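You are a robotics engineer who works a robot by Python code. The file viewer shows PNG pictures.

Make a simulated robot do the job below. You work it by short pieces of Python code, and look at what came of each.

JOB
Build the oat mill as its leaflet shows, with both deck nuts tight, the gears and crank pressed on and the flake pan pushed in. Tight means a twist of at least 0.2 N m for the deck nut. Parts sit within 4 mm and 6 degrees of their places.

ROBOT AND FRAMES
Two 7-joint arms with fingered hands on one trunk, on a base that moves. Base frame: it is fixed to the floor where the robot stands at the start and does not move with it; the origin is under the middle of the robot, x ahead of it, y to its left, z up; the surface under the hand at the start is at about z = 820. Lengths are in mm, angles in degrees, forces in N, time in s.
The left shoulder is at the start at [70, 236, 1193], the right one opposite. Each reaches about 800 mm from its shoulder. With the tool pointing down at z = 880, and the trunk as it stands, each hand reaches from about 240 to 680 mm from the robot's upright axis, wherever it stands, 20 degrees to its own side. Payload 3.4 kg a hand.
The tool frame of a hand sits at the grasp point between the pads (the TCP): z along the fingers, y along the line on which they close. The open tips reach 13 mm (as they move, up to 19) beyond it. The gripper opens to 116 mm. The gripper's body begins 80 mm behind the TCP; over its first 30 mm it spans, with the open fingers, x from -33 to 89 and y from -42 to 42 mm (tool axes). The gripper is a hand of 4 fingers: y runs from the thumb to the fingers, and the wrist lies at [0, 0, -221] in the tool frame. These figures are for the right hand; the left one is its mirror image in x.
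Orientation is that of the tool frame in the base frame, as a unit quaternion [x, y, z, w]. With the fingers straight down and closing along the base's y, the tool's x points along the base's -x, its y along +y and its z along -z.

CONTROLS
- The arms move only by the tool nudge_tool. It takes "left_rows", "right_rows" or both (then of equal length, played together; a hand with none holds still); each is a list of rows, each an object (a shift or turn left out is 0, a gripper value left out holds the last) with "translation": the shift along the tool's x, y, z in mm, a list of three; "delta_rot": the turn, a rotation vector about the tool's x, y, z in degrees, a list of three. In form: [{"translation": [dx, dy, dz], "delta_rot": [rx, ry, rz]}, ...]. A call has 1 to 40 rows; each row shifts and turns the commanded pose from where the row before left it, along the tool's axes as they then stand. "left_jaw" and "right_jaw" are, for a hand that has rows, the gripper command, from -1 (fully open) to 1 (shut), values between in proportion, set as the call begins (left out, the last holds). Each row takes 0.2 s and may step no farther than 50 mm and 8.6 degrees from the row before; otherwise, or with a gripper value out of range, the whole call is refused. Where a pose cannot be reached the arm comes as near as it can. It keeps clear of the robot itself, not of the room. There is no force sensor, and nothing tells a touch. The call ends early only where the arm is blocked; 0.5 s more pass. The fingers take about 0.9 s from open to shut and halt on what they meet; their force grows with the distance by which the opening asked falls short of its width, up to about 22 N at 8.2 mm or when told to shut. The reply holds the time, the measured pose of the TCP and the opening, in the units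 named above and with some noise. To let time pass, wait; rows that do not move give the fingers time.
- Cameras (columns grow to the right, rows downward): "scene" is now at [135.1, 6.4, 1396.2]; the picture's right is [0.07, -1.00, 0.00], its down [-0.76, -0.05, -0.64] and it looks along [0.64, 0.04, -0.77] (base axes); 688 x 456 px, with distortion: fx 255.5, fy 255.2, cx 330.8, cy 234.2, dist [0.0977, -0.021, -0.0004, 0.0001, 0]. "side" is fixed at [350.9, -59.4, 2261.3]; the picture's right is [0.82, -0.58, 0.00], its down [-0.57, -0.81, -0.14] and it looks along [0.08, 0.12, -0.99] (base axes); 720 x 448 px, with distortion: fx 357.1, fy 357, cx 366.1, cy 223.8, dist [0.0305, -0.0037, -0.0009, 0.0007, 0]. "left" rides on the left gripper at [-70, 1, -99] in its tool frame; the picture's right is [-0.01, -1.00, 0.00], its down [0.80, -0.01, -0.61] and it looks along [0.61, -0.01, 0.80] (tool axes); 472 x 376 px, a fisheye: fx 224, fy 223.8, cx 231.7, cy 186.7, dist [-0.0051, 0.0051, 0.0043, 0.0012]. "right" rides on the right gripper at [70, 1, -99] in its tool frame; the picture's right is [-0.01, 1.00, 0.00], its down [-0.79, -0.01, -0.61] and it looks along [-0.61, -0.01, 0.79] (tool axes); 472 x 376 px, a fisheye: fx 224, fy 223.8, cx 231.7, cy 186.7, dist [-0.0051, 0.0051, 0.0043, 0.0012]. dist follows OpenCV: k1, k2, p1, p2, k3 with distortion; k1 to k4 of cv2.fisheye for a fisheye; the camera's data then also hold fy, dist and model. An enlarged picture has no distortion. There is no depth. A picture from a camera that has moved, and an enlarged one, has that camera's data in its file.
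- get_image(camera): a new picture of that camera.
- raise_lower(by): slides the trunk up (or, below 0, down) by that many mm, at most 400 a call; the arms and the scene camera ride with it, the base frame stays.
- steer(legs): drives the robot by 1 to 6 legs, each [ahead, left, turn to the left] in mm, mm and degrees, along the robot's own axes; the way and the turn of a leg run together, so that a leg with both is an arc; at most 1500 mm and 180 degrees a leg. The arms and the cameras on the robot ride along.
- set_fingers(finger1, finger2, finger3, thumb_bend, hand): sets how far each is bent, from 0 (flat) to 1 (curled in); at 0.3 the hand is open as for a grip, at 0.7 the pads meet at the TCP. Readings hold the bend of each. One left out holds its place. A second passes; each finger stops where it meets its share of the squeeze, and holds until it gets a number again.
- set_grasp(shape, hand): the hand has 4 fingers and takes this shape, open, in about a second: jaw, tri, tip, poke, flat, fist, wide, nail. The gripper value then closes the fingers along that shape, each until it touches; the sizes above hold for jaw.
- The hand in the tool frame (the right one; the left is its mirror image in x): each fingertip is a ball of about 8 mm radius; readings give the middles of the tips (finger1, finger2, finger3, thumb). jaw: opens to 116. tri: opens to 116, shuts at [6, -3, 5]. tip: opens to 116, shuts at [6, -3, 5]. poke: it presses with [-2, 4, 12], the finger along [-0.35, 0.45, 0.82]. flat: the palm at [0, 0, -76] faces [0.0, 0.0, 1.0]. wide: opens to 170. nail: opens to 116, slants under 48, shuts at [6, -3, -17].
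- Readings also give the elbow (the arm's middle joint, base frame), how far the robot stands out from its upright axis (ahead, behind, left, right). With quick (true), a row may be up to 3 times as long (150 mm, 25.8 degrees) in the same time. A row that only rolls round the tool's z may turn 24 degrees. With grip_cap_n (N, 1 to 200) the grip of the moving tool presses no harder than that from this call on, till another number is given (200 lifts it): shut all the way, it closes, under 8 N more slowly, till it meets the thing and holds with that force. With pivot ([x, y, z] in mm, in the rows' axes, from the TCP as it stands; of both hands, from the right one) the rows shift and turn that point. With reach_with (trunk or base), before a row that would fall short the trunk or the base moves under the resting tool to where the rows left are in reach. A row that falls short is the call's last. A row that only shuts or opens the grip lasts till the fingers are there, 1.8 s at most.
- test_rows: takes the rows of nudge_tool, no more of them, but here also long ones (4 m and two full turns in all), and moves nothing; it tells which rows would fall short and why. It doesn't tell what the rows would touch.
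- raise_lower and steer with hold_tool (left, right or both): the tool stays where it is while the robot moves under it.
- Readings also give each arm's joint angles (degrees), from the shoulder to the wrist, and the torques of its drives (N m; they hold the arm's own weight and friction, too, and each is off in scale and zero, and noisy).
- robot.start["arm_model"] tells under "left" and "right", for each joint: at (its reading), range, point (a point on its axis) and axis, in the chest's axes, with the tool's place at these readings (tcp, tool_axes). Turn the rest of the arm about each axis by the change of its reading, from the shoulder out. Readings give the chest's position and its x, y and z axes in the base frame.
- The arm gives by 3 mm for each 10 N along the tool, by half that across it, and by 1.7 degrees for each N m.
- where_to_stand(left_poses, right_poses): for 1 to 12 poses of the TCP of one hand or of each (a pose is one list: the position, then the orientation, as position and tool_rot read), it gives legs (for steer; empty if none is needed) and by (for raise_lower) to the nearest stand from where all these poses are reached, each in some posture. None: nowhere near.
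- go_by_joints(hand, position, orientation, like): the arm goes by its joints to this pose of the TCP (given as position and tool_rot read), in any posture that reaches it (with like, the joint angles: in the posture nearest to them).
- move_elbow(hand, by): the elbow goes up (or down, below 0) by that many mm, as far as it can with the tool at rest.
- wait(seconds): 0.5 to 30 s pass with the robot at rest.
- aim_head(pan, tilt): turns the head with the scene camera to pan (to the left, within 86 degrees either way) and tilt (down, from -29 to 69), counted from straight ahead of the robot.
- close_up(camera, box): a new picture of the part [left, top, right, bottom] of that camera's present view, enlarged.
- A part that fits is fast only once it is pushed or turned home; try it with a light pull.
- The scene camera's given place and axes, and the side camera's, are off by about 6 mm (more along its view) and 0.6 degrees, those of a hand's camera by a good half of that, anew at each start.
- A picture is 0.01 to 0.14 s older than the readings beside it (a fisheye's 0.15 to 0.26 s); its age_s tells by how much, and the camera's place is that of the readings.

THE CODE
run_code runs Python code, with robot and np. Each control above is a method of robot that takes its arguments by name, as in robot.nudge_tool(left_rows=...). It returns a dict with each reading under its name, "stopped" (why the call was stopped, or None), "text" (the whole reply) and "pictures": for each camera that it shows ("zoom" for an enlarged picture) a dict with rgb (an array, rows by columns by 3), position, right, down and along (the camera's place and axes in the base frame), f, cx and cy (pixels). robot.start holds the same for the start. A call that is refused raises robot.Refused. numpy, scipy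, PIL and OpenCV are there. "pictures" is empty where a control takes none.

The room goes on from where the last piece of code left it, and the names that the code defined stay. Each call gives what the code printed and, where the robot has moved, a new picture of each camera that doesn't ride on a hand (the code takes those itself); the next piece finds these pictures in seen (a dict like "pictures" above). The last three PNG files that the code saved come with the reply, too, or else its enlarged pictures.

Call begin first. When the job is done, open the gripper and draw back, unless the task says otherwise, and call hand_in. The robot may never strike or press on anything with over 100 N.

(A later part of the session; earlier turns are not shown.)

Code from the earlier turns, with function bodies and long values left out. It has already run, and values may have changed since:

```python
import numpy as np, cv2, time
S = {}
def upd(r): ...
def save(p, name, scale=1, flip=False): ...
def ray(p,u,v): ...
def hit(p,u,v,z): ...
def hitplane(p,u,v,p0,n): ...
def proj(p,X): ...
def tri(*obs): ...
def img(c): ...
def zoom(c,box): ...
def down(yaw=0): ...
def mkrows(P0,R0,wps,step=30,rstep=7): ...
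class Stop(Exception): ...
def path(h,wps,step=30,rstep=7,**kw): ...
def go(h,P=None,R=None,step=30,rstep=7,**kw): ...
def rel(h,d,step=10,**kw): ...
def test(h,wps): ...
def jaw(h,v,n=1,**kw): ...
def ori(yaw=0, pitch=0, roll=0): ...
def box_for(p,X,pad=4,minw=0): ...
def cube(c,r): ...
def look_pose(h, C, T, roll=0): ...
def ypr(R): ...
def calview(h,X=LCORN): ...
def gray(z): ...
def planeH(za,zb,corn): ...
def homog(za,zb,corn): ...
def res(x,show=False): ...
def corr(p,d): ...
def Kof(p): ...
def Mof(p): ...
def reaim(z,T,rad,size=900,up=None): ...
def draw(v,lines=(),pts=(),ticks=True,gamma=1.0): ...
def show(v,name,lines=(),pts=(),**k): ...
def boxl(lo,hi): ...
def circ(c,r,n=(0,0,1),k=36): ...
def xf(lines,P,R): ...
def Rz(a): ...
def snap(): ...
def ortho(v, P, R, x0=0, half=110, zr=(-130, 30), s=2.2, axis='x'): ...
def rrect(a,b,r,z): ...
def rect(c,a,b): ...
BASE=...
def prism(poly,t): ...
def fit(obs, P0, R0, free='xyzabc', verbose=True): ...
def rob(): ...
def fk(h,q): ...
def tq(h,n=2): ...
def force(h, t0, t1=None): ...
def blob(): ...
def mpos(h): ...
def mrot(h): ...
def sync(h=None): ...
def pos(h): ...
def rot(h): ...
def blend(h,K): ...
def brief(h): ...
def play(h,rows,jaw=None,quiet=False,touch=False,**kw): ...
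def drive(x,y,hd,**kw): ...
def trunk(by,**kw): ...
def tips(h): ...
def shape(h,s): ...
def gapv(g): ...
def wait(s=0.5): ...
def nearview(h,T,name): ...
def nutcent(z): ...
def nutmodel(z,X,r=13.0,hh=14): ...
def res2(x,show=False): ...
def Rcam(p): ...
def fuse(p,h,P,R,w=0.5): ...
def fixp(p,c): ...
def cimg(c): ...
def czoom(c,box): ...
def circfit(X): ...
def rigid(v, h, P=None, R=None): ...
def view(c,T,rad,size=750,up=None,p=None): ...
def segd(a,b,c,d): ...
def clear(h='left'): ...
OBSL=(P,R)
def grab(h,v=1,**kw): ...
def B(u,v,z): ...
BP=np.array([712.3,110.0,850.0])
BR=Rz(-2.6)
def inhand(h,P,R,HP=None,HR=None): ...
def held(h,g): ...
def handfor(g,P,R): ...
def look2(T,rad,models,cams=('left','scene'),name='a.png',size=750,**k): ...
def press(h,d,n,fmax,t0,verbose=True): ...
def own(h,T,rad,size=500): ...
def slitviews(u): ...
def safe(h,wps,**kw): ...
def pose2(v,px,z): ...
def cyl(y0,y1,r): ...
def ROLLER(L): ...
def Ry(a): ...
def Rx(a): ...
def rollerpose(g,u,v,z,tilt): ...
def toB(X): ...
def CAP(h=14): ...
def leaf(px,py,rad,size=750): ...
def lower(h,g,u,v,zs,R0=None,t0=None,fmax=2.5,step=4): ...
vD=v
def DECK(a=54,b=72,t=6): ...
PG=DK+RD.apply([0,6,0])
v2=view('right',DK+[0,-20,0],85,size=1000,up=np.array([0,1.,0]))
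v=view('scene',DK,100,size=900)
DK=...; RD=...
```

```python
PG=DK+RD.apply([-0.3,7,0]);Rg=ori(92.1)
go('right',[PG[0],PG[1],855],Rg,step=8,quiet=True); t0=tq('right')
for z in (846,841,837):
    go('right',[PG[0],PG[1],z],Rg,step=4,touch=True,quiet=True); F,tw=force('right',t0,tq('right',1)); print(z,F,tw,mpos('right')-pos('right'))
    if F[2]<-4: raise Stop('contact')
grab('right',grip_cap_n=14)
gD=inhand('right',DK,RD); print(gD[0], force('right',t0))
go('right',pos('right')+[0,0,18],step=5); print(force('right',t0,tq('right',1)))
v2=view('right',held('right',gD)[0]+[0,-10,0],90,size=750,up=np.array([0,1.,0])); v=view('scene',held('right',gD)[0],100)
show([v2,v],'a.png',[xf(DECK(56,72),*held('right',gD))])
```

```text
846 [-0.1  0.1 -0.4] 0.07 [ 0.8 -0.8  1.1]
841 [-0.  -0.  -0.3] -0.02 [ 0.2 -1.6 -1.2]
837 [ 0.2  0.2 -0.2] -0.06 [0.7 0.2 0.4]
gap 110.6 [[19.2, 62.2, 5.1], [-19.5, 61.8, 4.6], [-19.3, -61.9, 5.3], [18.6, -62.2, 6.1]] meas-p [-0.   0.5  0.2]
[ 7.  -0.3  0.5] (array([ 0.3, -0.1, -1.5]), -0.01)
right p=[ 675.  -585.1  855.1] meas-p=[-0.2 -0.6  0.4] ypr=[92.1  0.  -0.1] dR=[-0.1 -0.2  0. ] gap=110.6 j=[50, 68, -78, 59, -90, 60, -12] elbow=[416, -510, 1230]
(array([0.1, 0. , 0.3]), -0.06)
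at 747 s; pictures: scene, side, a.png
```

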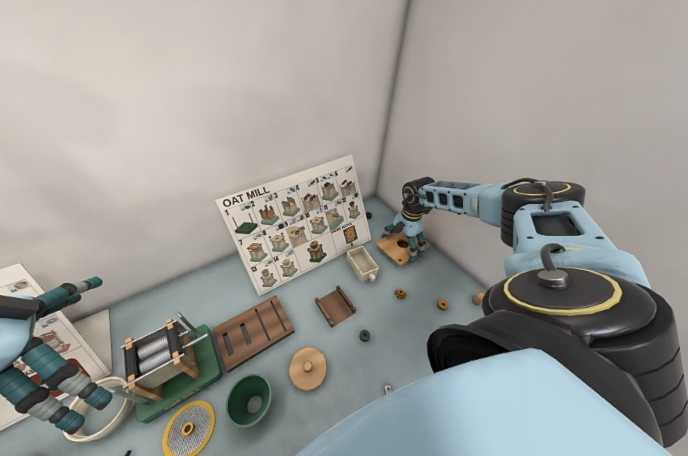

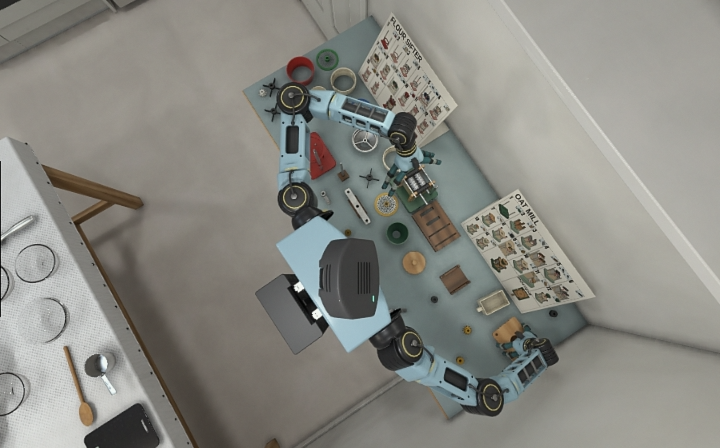

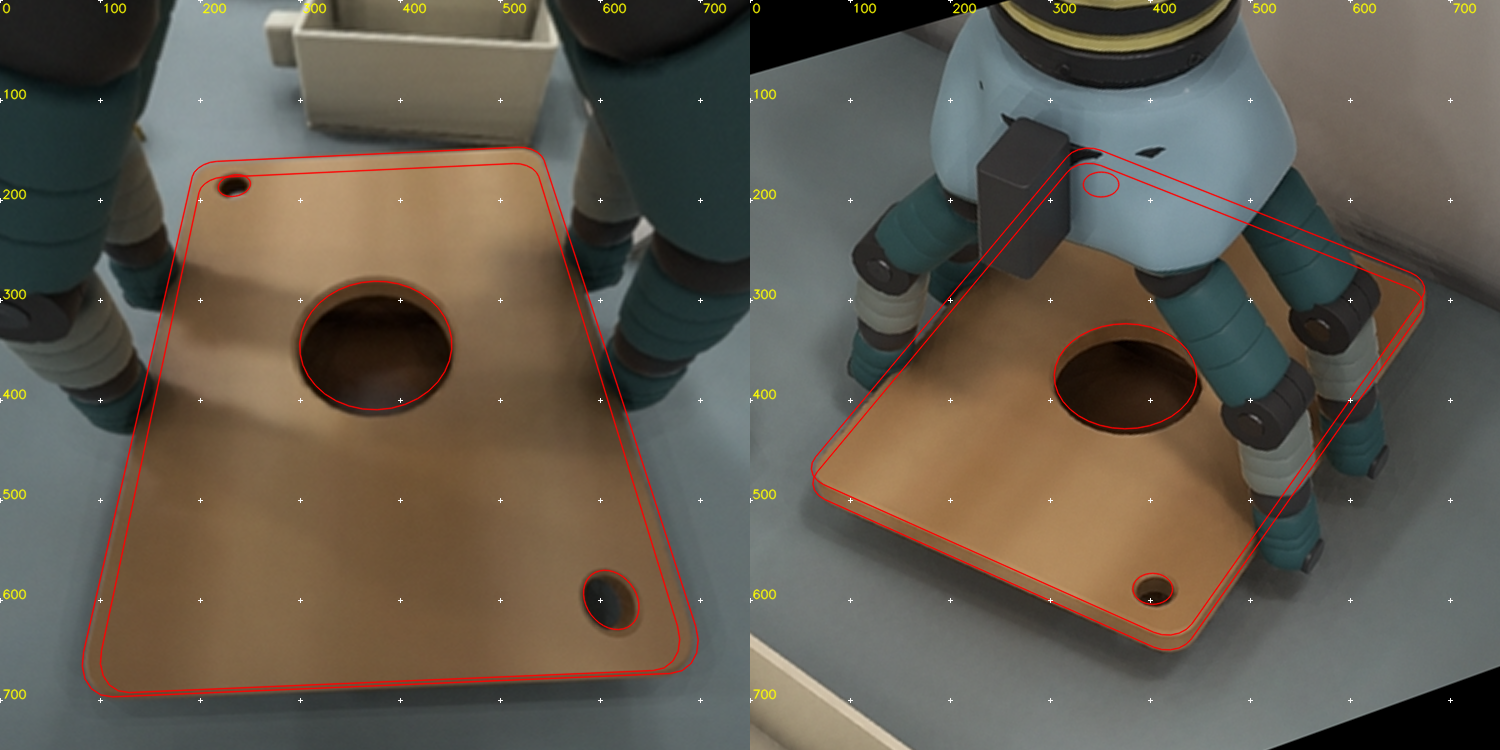

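```python
safe('right',[([670,-570,910],None),([645,-480,980],None),([640,-300,1070],ori(87.4))],step=20)
drive(195,153,0)
upd(robot.aim_head(pan=4,tilt=50))
safe('left',[([700,280,1080],OBSL[1]),(OBSL[0]+[0,15,20],OBSL[1])]); clear()
P,R=handfor(gD,B(0,0,160),BR)
safe('right',[([P[0],P[1]-60,1060],R),(P+[0,0,25],R),(P,R)],step=20); wait(0.5)
m=[xf(DECK(56,72),*held('right',gD)),xf(BASE,BP,BR)]
V=[view('right',B(0,-10,150),95,up=np.array([0,1.,0])),view('left',B(0,20,140),85),view('scene',B(0,0,145),100)]
show(V[:2],'a.png',m); show(V[2],'b.png',m)
```

```text
right p=[ 641.2 -298.5 1070.3] meas-p=[0.3 0.4 0.1] ypr=[87.3  0.1 -0. ] dR=[-0.  0. -0.] gap=0.0 j=[67, 71, -68, 123, -97, 94, 54] elbow=[426, -518, 1278]
robot [193.1 154.8  -0.1] None out [519.0, 263.0, 534.0, 553.0]
right p=[ 591.2 -112.3 1069.5] meas-p=[0. 0. 0.] ypr=[87.2  0.1 -0.1] dR=[0. 0. 0.] gap=0.0 j=[67, 71, -68, 123, -96, 94, 54] elbow=[374, -330, 1274]
left p=[ 609.3  294.8 1131.9] meas-p=[0. 0. 0.] ypr=[89.1 25.1  0.4] dR=[0. 0. 0.] gap=168.8 j=[91, 63, -86, 119, -73, 73, 53] elbow=[416, 623, 1312]
left p=[714.6 288.6 991. ] meas-p=[ 0.2 -0.3  0.2] ypr=[89.2 25.3  0. ] dR=[-0.  -0.1  0. ] gap=168.8 j=[76, 44, -91, 86, -79, 63, 34] elbow=[473, 563, 1256]
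right p=[ 711.4  114.7 1010. ] meas-p=[-0.2 -0.6 -0.2] ypr=[87.3  0.2 -0.2] dR=[-0.1 -0.1 -0. ] gap=0.0 j=[72, 16, -78, 76, -109, 92, 61] elbow=[525, -128, 1228]
at 763 s; pictures: scene, side, a.png, b.png
```

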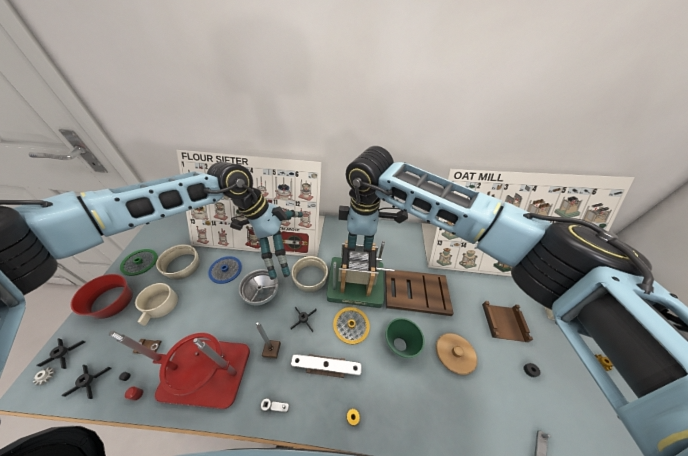

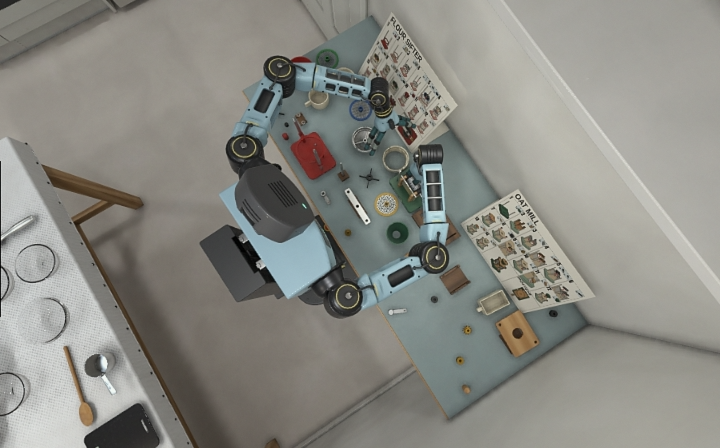

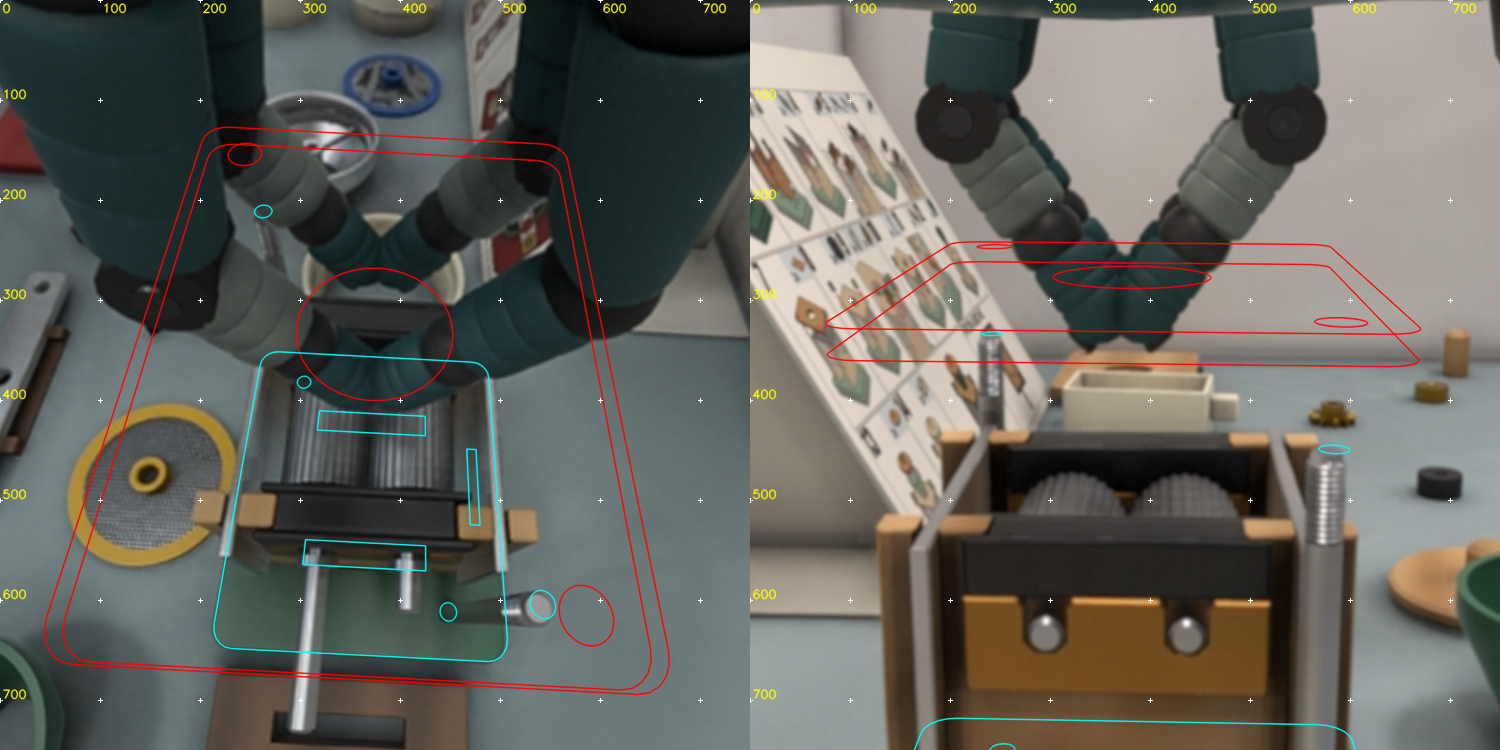

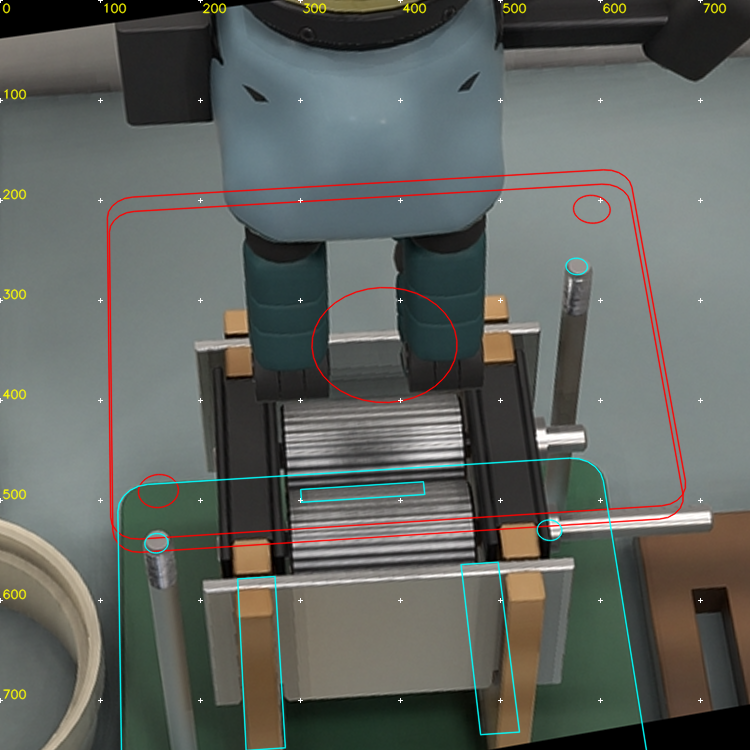

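```python
safe('left',[([700,280,1080],None),([610,290,1130],None)],quiet=True)
safe('right',[(pos('right')+[0,0,50],None),([600,-100,1080],ori(90))],jaw=-1,quiet=True)
drive(245,-30,0)
upd(robot.aim_head(pan=-35,tilt=48))
safe('right',[([600,-250,1100],ori(90))],quiet=True)
v=view('scene',[700,-580,840],150,size=1000); show(v,'b.png',[xf(DECK(56,72),DK,RD)])
v3=view('side',[700,-580,840],170,size=800); show(v3,'a.png',[xf(DECK(56,72),DK,RD)])
```

```text
robot [244.5 -26.8   0.2] None out [520.0, 263.0, 531.0, 547.0]
right p=[ 654.6 -285.7 1080.5] meas-p=[0. 0. 0.] ypr=[90.  -0.2  0. ] dR=[0. 0. 0.] gap=115.7 j=[68, 67, -67, 121, -96, 97, 52] elbow=[445, -508, 1271]
left p=[ 661.4  104.9 1130.2] meas-p=[0. 0. 0.] ypr=[89.2 25.3 -0. ] dR=[0. 0. 0.] gap=168.8 j=[90, 63, -86, 119, -73, 73, 54] elbow=[471, 436, 1311]
at 775 s; pictures: scene, side, b.png, a.png
```

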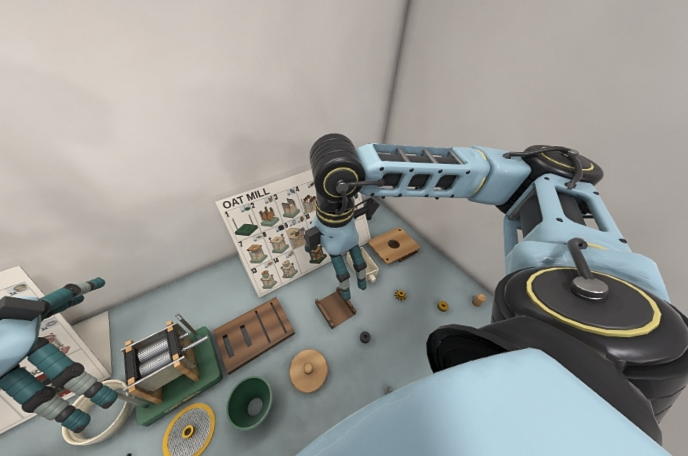

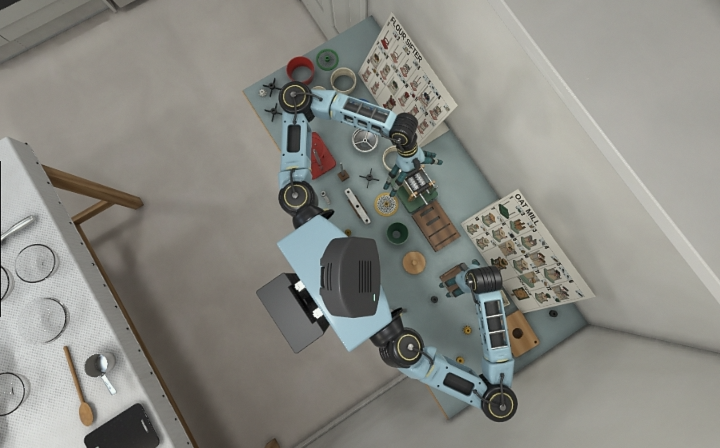

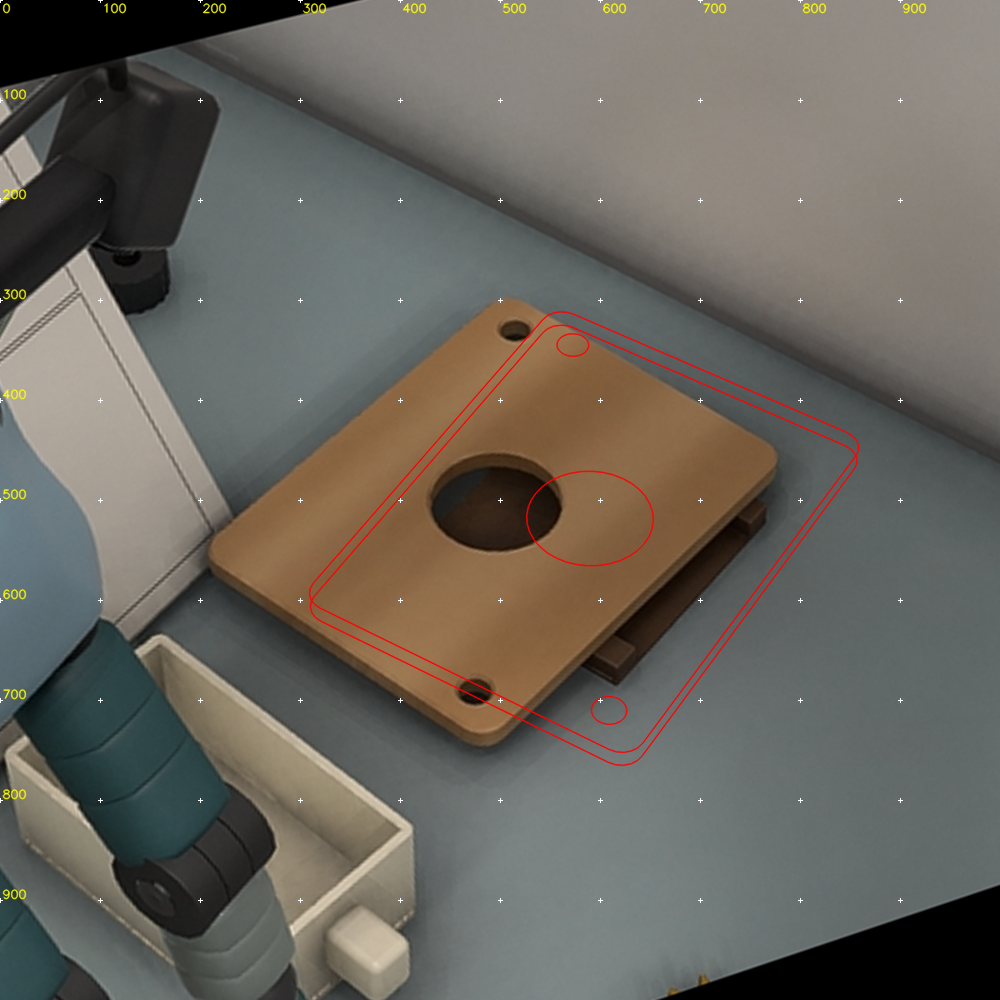

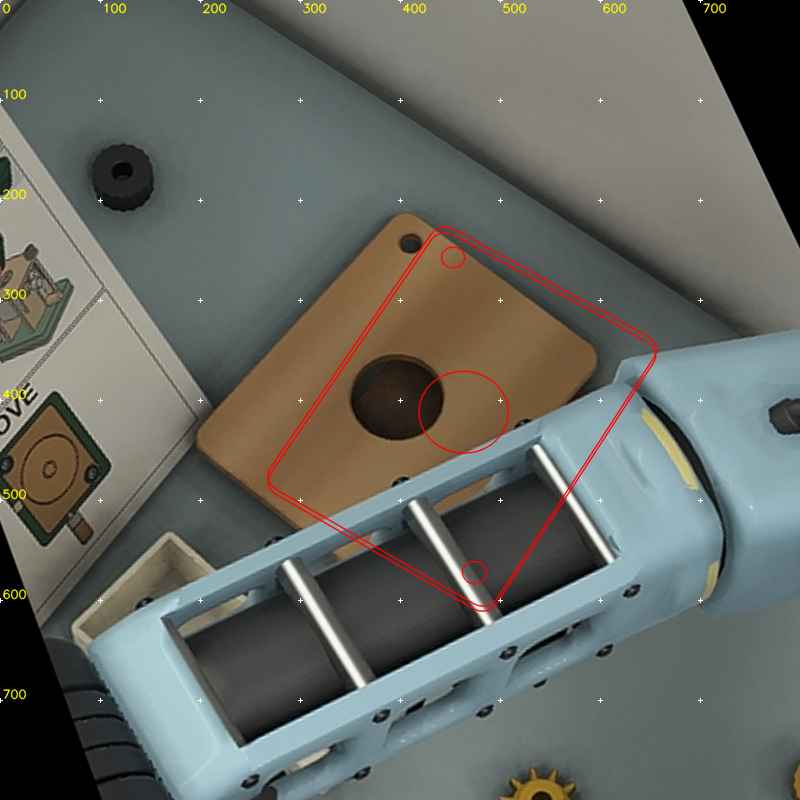

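```python
DK,RD=fit([(v,(514,330),[42,-60,0]),(v,(475,691),[-42,60,0]),(v,(495,502),[0,0,0])],DK+[0.7,-1.3,0],RD,free='xyc')
yd=RD.as_euler('ZYX',degrees=True)[0]
safe('right',[([650,-450,1000],ori(90+yd)),([685,-550,930],None),(DK+[0,3,40],None)],step=25); print(S['stands out'],rob()); wait(0.5)
v2=view('right',DK+[0,-15,0],90,size=900,up=np.array([0,1.,0])); show(v2,'a.png',[xf(DECK(56,72),DK,RD)],pts=tips('right'))
v=view('scene',DK,100,size=900); show(v,'b.png',[xf(DECK(56,72),DK,RD)],pts=tips('right'))
```

```text
fit [ 702.6 -581.4  836.5] [-5.5  0.   0. ] res [0.1 0.2 0.3]
right p=[ 702.9 -579.   877.6] meas-p=[ 0.1 -0.1  0.2] ypr=[84.4 -0.2 -0.1] dR=[ 0. -0. -0.] gap=115.7 j=[52, 65, -74, 56, -92, 65, -5] elbow=[434, -505, 1225]
[534.0, 263.0, 530.0, 645.0] [244.5 -26.8   0.2]
at 780 s; pictures: scene, side, a.png, b.png
```

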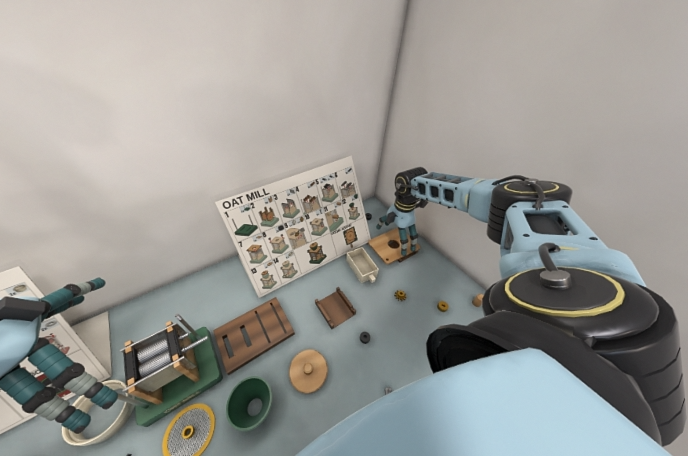

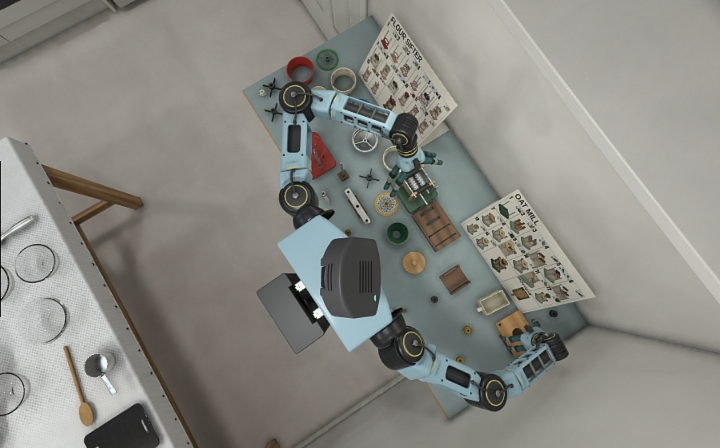

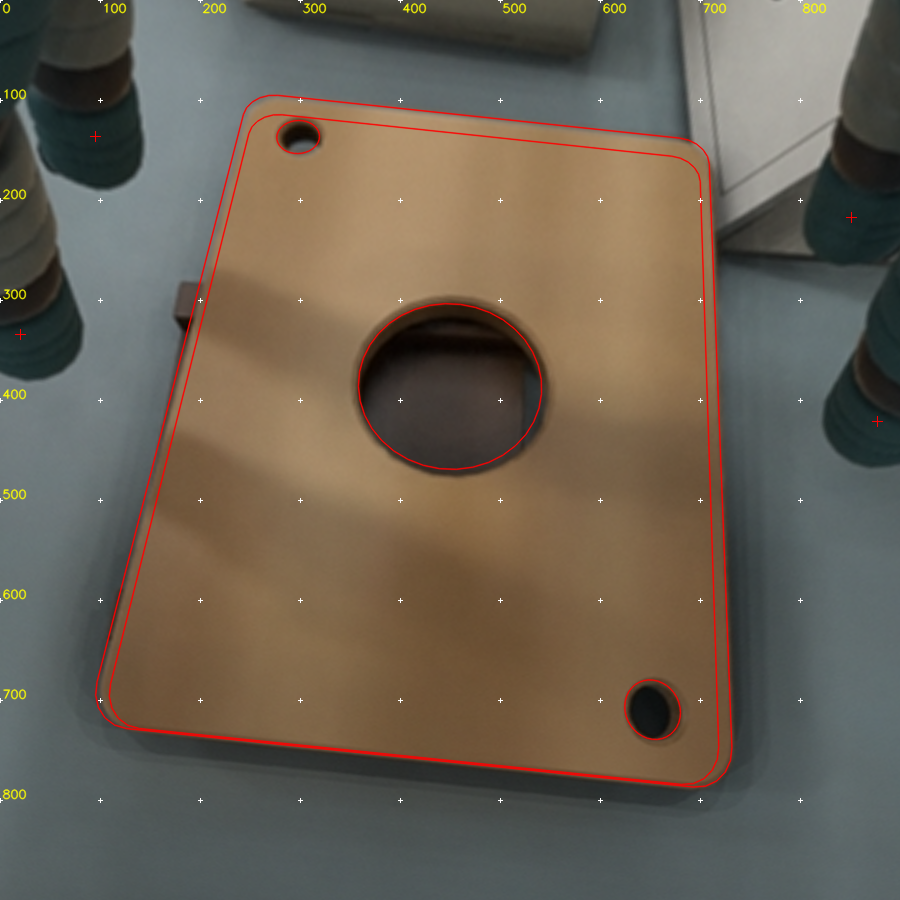

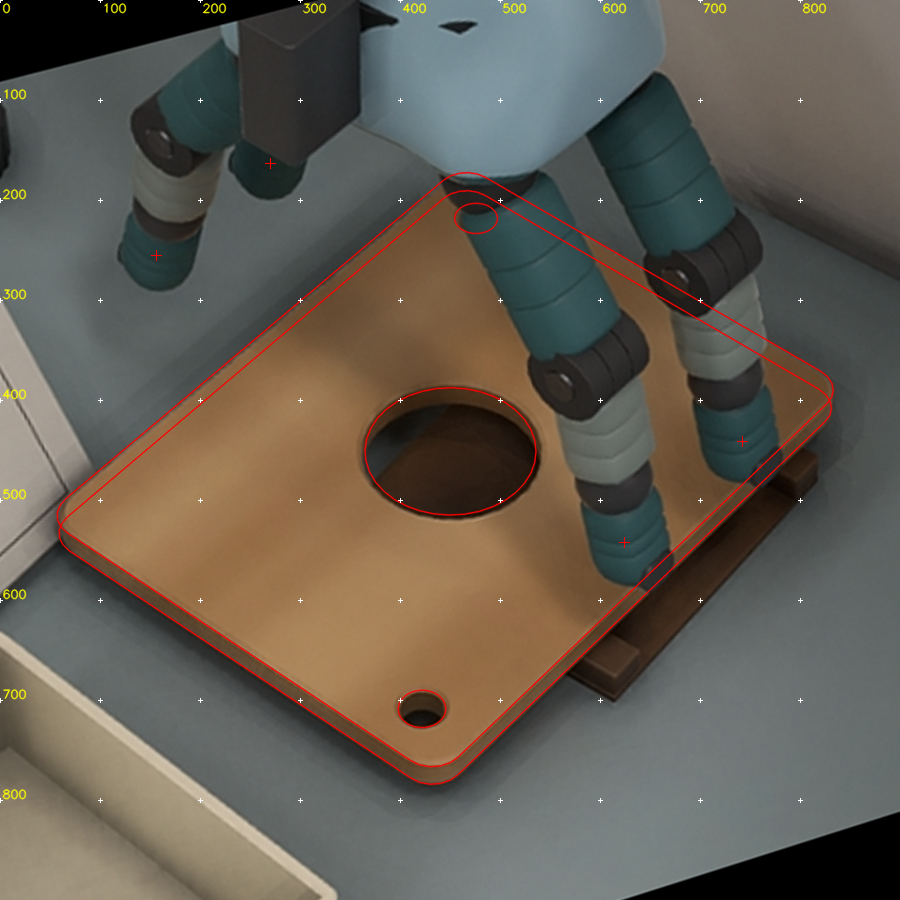

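```python
print(S.keys())
upd(robot.set_fingers(finger1=0.18,finger2=0.18,hand='right')); print(S['right_fingertips'])
Rg=ori(90+yd)
P0=DK+RD.apply([1.5,0,0])
go('right',[P0[0],P0[1],856],Rg,step=8,quiet=True); t0=tq('right')
for z in (847,842,838.5):
    go('right',[P0[0],P0[1],z],Rg,step=4,touch=True,quiet=True); F,tw=force('right',t0,tq('right',1)); print(z,F,tw,mpos('right')-pos('right'))
    if F[2]<-4: raise Stop('contact')
for i in range(4):
    go('right',pos('right')+[-7.5,-1.5,0],Rz(1.5)*rot('right'),step=4,touch=True,quiet=True); F,tw=force('right',t0,tq('right',1)); print(F,tw,mpos('right')-pos('right'))
    if np.linalg.norm(F)>6: break
go('right',pos('right')+[3,0,0],step=4,quiet=True); go('right',pos('right')+[0,0,35],step=8); jaw('right',-1,quiet=True); wait(0.5)
v2=view('right',DK+[-25,-15,0],90,size=900,up=np.array([0,1.,0])); show(v2,'a.png',pts=tips('right'))
v=view('scene',DK+[-25,0,0],100,size=900); show(v,'b.png',pts=tips('right'))
```

```text
dict_keys(['stopped', 'clock', 'left_position', 'left_tool_rot', 'left_finger_gap', 'left_shape', 'left_bend', 'left_fingertips', 'left_joint angles', 'left_joint torques', 'left_elbow', 'right_position', 'right_tool_rot', 'right_finger_gap', 'right_shape', 'right_bend', 'right_fingertips', 'right_joint angles', 'right_joint torques', 'right_elbow', 'trunk travel left (down, up)', 'robot x, y, heading', 'stands out', 'chest position', 'chest axes', 'head pan, tilt', 'arm_model', "right joints allow a turn about the tool's z of", "left joints allow a turn about the tool's z of", 'right hand out of reach, approached as far as the arm can'])
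[[18.4, 77.5, -0.4], [-19.0, 77.6, 0.3], [-19.2, -65.6, 5.3], [19.0, -65.8, 5.6]]
847 [ 0.1  0.2 -0.7] -0.0 [ 0.2  0.1 -0.4]
842 [-0.2 -0.2  0.1] -0.01 [ 0.3 -0.   0.8]
838.5 [-0.2  0.1 -0.3] 0.04 [-0.2 -0.2  1.1]
[-0.3  0.3 -0.4] 0.01 [ 0.5 -0.2  0.9]
[-0.7 -0.6  0.4] -0.0 [ 1.  -0.6  1.3]
[-0.5 -0.4  0.1] -0.01 [ 0.4 -0.   0.8]
[-0.5 -0.4  0.4] -0.01 [-0.1  0.5 -0.3]
right p=[ 677.2 -587.7  873.8] meas-p=[0.  0.2 0.4] ypr=[90.5 -0.  -0. ] dR=[ 0. -0.  0.] gap=128.5 j=[48, 70, -74, 62, -91, 63, -10] elbow=[414, -514, 1234]
at 796 s; pictures: scene, side, a.png, b.png
```

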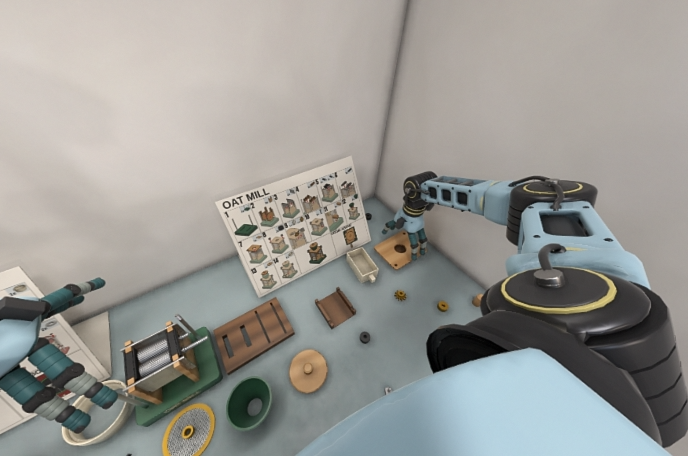

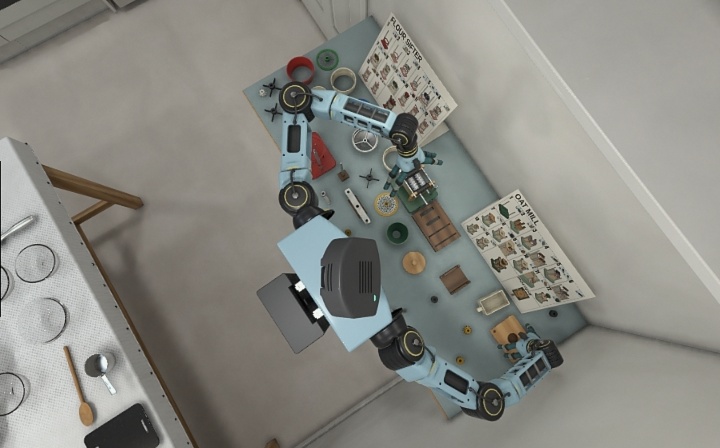

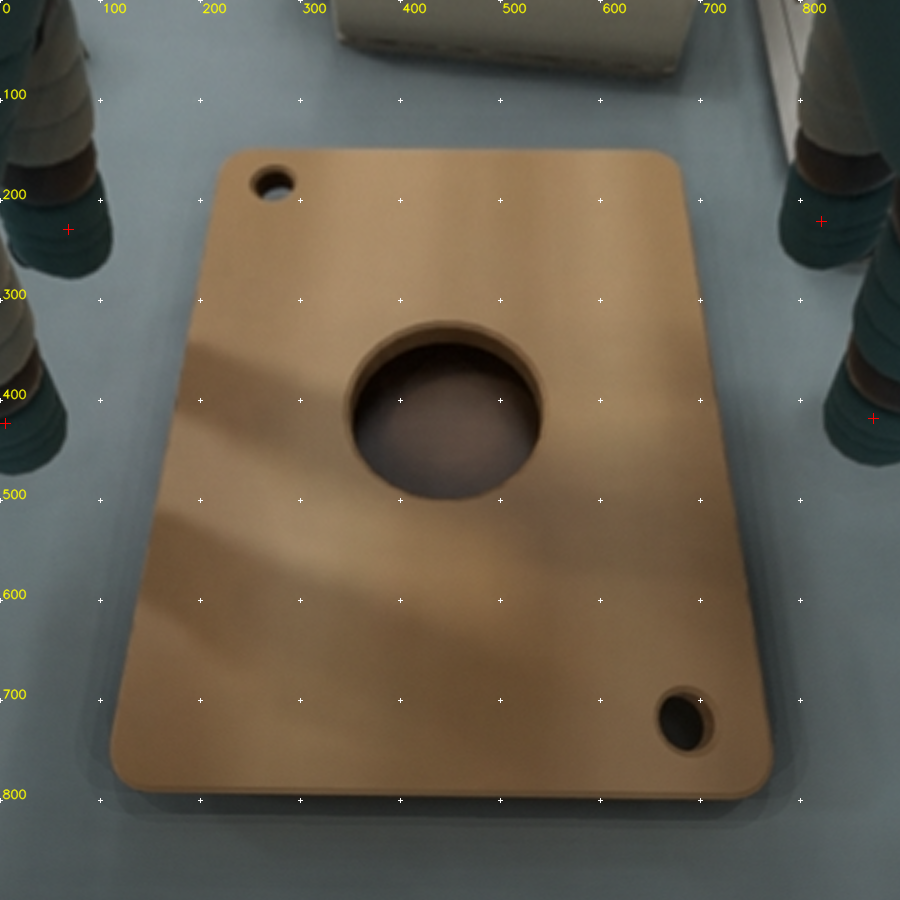

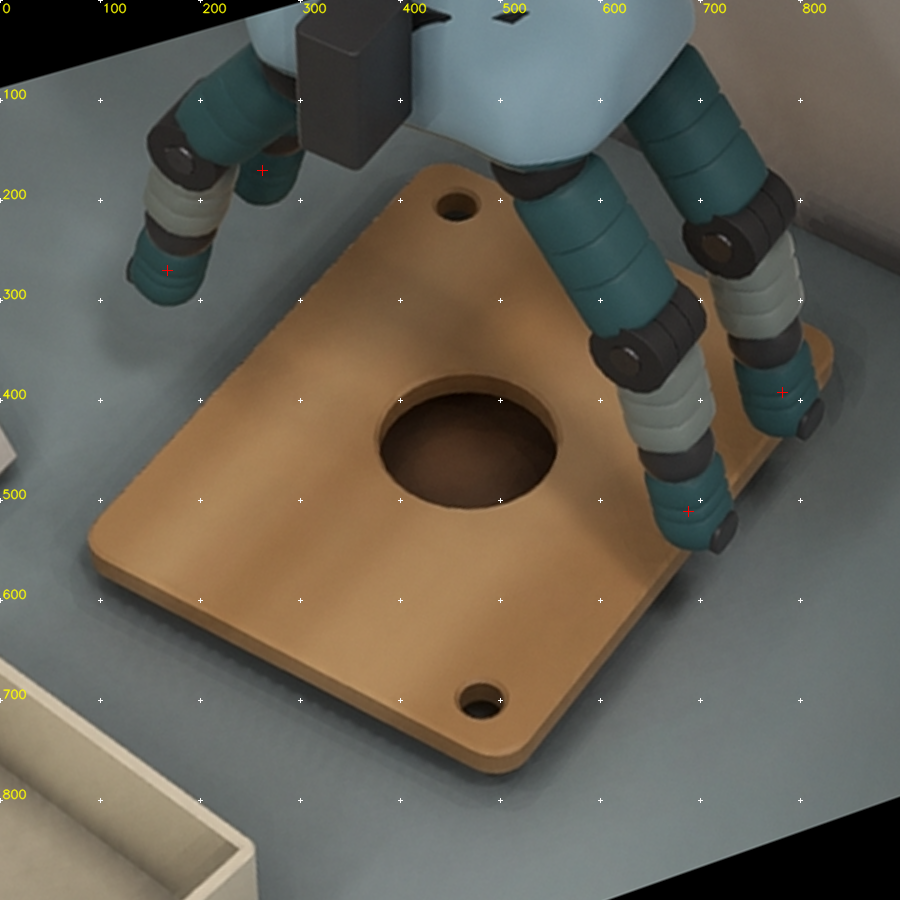

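```python
DK,RD=fit([(v2,(273,182),[-42,60,0]),(v2,(686,721),[42,-60,0]),(v2,(444,409),[0,0,0]),(v,(457,205),[42,-60,0]),(v,(482,700),[-42,60,0]),(v,(468,440),[0,0,0])],DK+[-25,-5,0],RD,free='xyzc')
yd=RD.as_euler('ZYX',degrees=True)[0];Rg=ori(90+yd)
PG=DK+RD.apply([-0.2,1,0])
go('right',[PG[0],PG[1],855],Rg,step=8,quiet=True); t0=tq('right')
for z in (845,839,835):
    go('right',[PG[0],PG[1],z],Rg,step=4,touch=True,quiet=True); F,tw=force('right',t0,tq('right',1)); print(z,F,tw,mpos('right')-pos('right'))
    if F[2]<-4: raise Stop('contact')
grab('right',grip_cap_n=6)
gD=inhand('right',DK,RD); print(gD[0], force('right',t0))
def pics():
    return [own('right',[0,56,2],28,380),own('right',[0,-56,2],28,380),view('scene',pos('right')+RD.apply([-56,0,-3]),35,380)]
A=[pics()]
go('right',pos('right')+[0,0,6],step=3); 
for i in range(3):
    A.append(pics()); print(S['clock'],S['right_finger_gap'],S['right_fingertips'],S['right_bend']); 
    if i<2: wait(4)
save(np.vstack([np.hstack([draw(r[k]) for r in A]) for k in range(3)]),'a.png')
```

```text
fit [ 676.3 -586.6  836.3] [-0.8  0.   0. ] res [0.7 0.7 0.4 0.3 0.4 0.4]
845 [ 0.2 -0.  -0.2] 0.01 [-0.4  0.9  0.2]
839 [ 0.2 -0.  -0.4] 0.01 [ 0.6 -0.3 -0.2]
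835 [-0.  -0.1 -1.4] 0.02 [0.9 0.1 0.5]
gap 112.3 [[18.9, 63.6, 4.5], [-18.7, 64.0, 4.8], [-18.5, -62.7, 5.0], [18.9, -63.4, 5.0]] meas-p [0.9 0.  0.9]
[ 1.  -0.2 -1.3] (array([-0.1,  0.4, -1.5]), 0.0)
right p=[ 676.1 -585.8  841. ] meas-p=[ 0.  -0.6 -0.2] ypr=[89.2  0.1  0. ] dR=[-0.2  0.1 -0. ] gap=112.3 j=[46, 65, -74, 56, -91, 60, -11] elbow=[422, -503, 1218]
804.8 112.3 [[18.9, 63.6, 4.5], [-18.7, 64.0, 4.8], [-18.5, -62.7, 5.0], [18.9, -63.4, 5.0]] [0.32, 0.32, 0.32, 0.31]
808.8 112.3 [[18.9, 63.6, 4.5], [-18.7, 64.0, 4.8], [-18.5, -62.7, 5.0], [18.9, -63.4, 5.0]] [0.32, 0.32, 0.32, 0.31]
812.8 110.5 [[18.9, 63.6, 4.5], [-18.7, 64.0, 4.8], [-18.5, -62.7, 5.0], [18.9, -63.4, 5.0]] [0.32, 0.32, 0.32, 0.32]
at 813 s; pictures: scene, side, a.png
```

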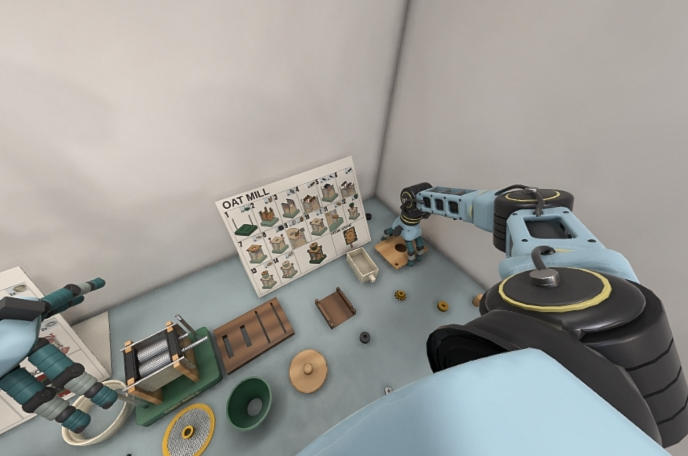

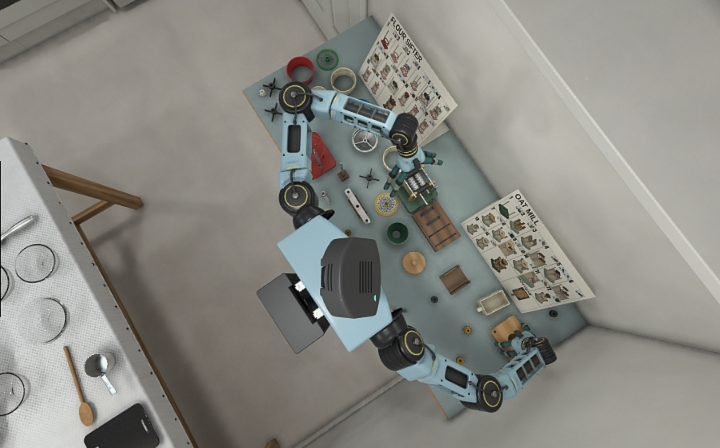

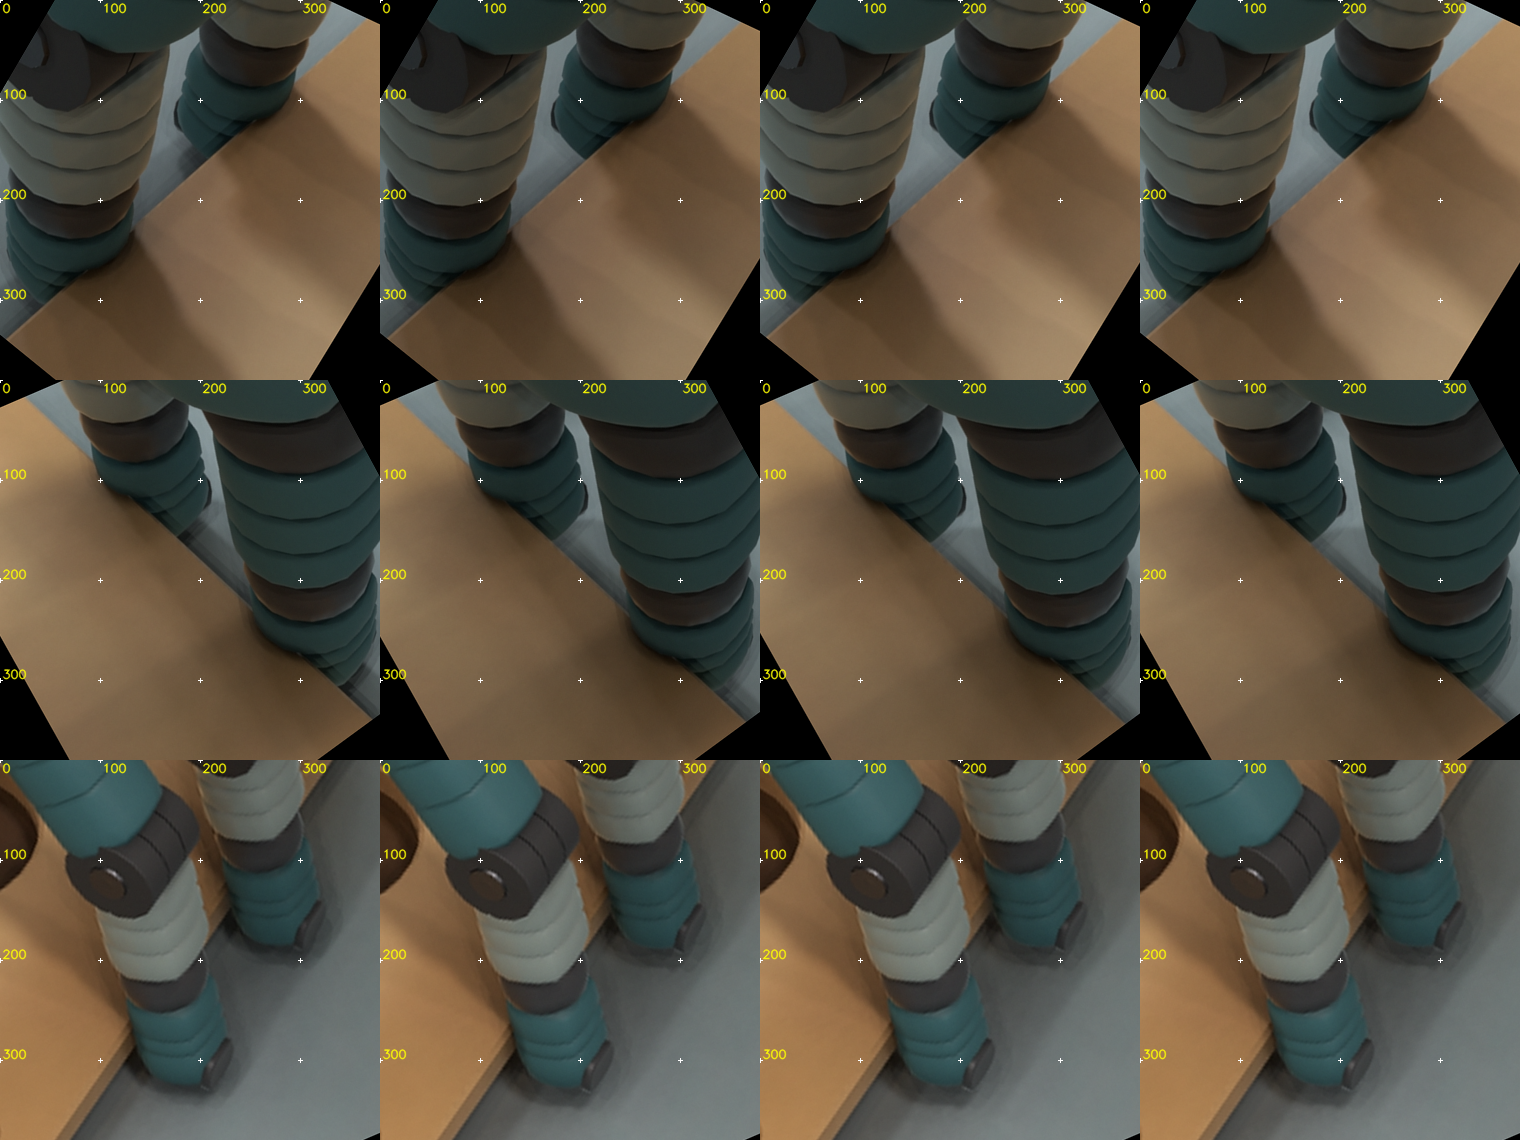

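```python
A=[pics()]
p0=pos('right')
path('right',[(p0+[0,14,2],None),(p0+[0,0,0],None),(p0+[-14,0,2],None),(p0,None)],step=14); A.append(pics()); print(S['right_fingertips'])
path('right',[(p0+[0,0,14],None),(p0+[0,0,0],None),(p0+[0,0,14],None),(p0,None)],step=14); A.append(pics()); print(S['right_fingertips'])
wait(8); A.append(pics()); print(S['right_finger_gap'],S['right_fingertips'])
save(np.vstack([np.hstack([draw(r[k]) for r in A]) for k in range(3)]),'a.png')
```

```text
right p=[ 676.1 -585.8  841.1] meas-p=[ 0.1 -0.2  0.3] ypr=[89.2  0.1  0. ] dR=[-0.1  0.  -0. ] gap=110.4 j=[46, 65, -74, 56, -91, 60, -11] elbow=[421, -504, 1218]
[[18.9, 63.6, 4.5], [-18.7, 64.0, 4.8], [-18.5, -62.7, 5.0], [18.9, -63.4, 5.0]]
right p=[ 676.  -585.4  840.7] meas-p=[-0.3  1.1 -0.7] ypr=[89.2  0.1  0. ] dR=[-0.1  0.  -0. ] gap=110.9 j=[46, 65, -74, 56, -91, 60, -10] elbow=[421, -505, 1217]
[[18.9, 63.6, 4.5], [-18.7, 64.0, 4.8], [-18.5, -62.7, 5.0], [18.9, -63.4, 5.0]]
113.2 [[18.9, 63.6, 4.5], [-18.7, 64.0, 4.8], [-18.5, -62.7, 5.0], [17.8, -62.8, 6.3]]
at 824 s; pictures: scene, side, a.png
```

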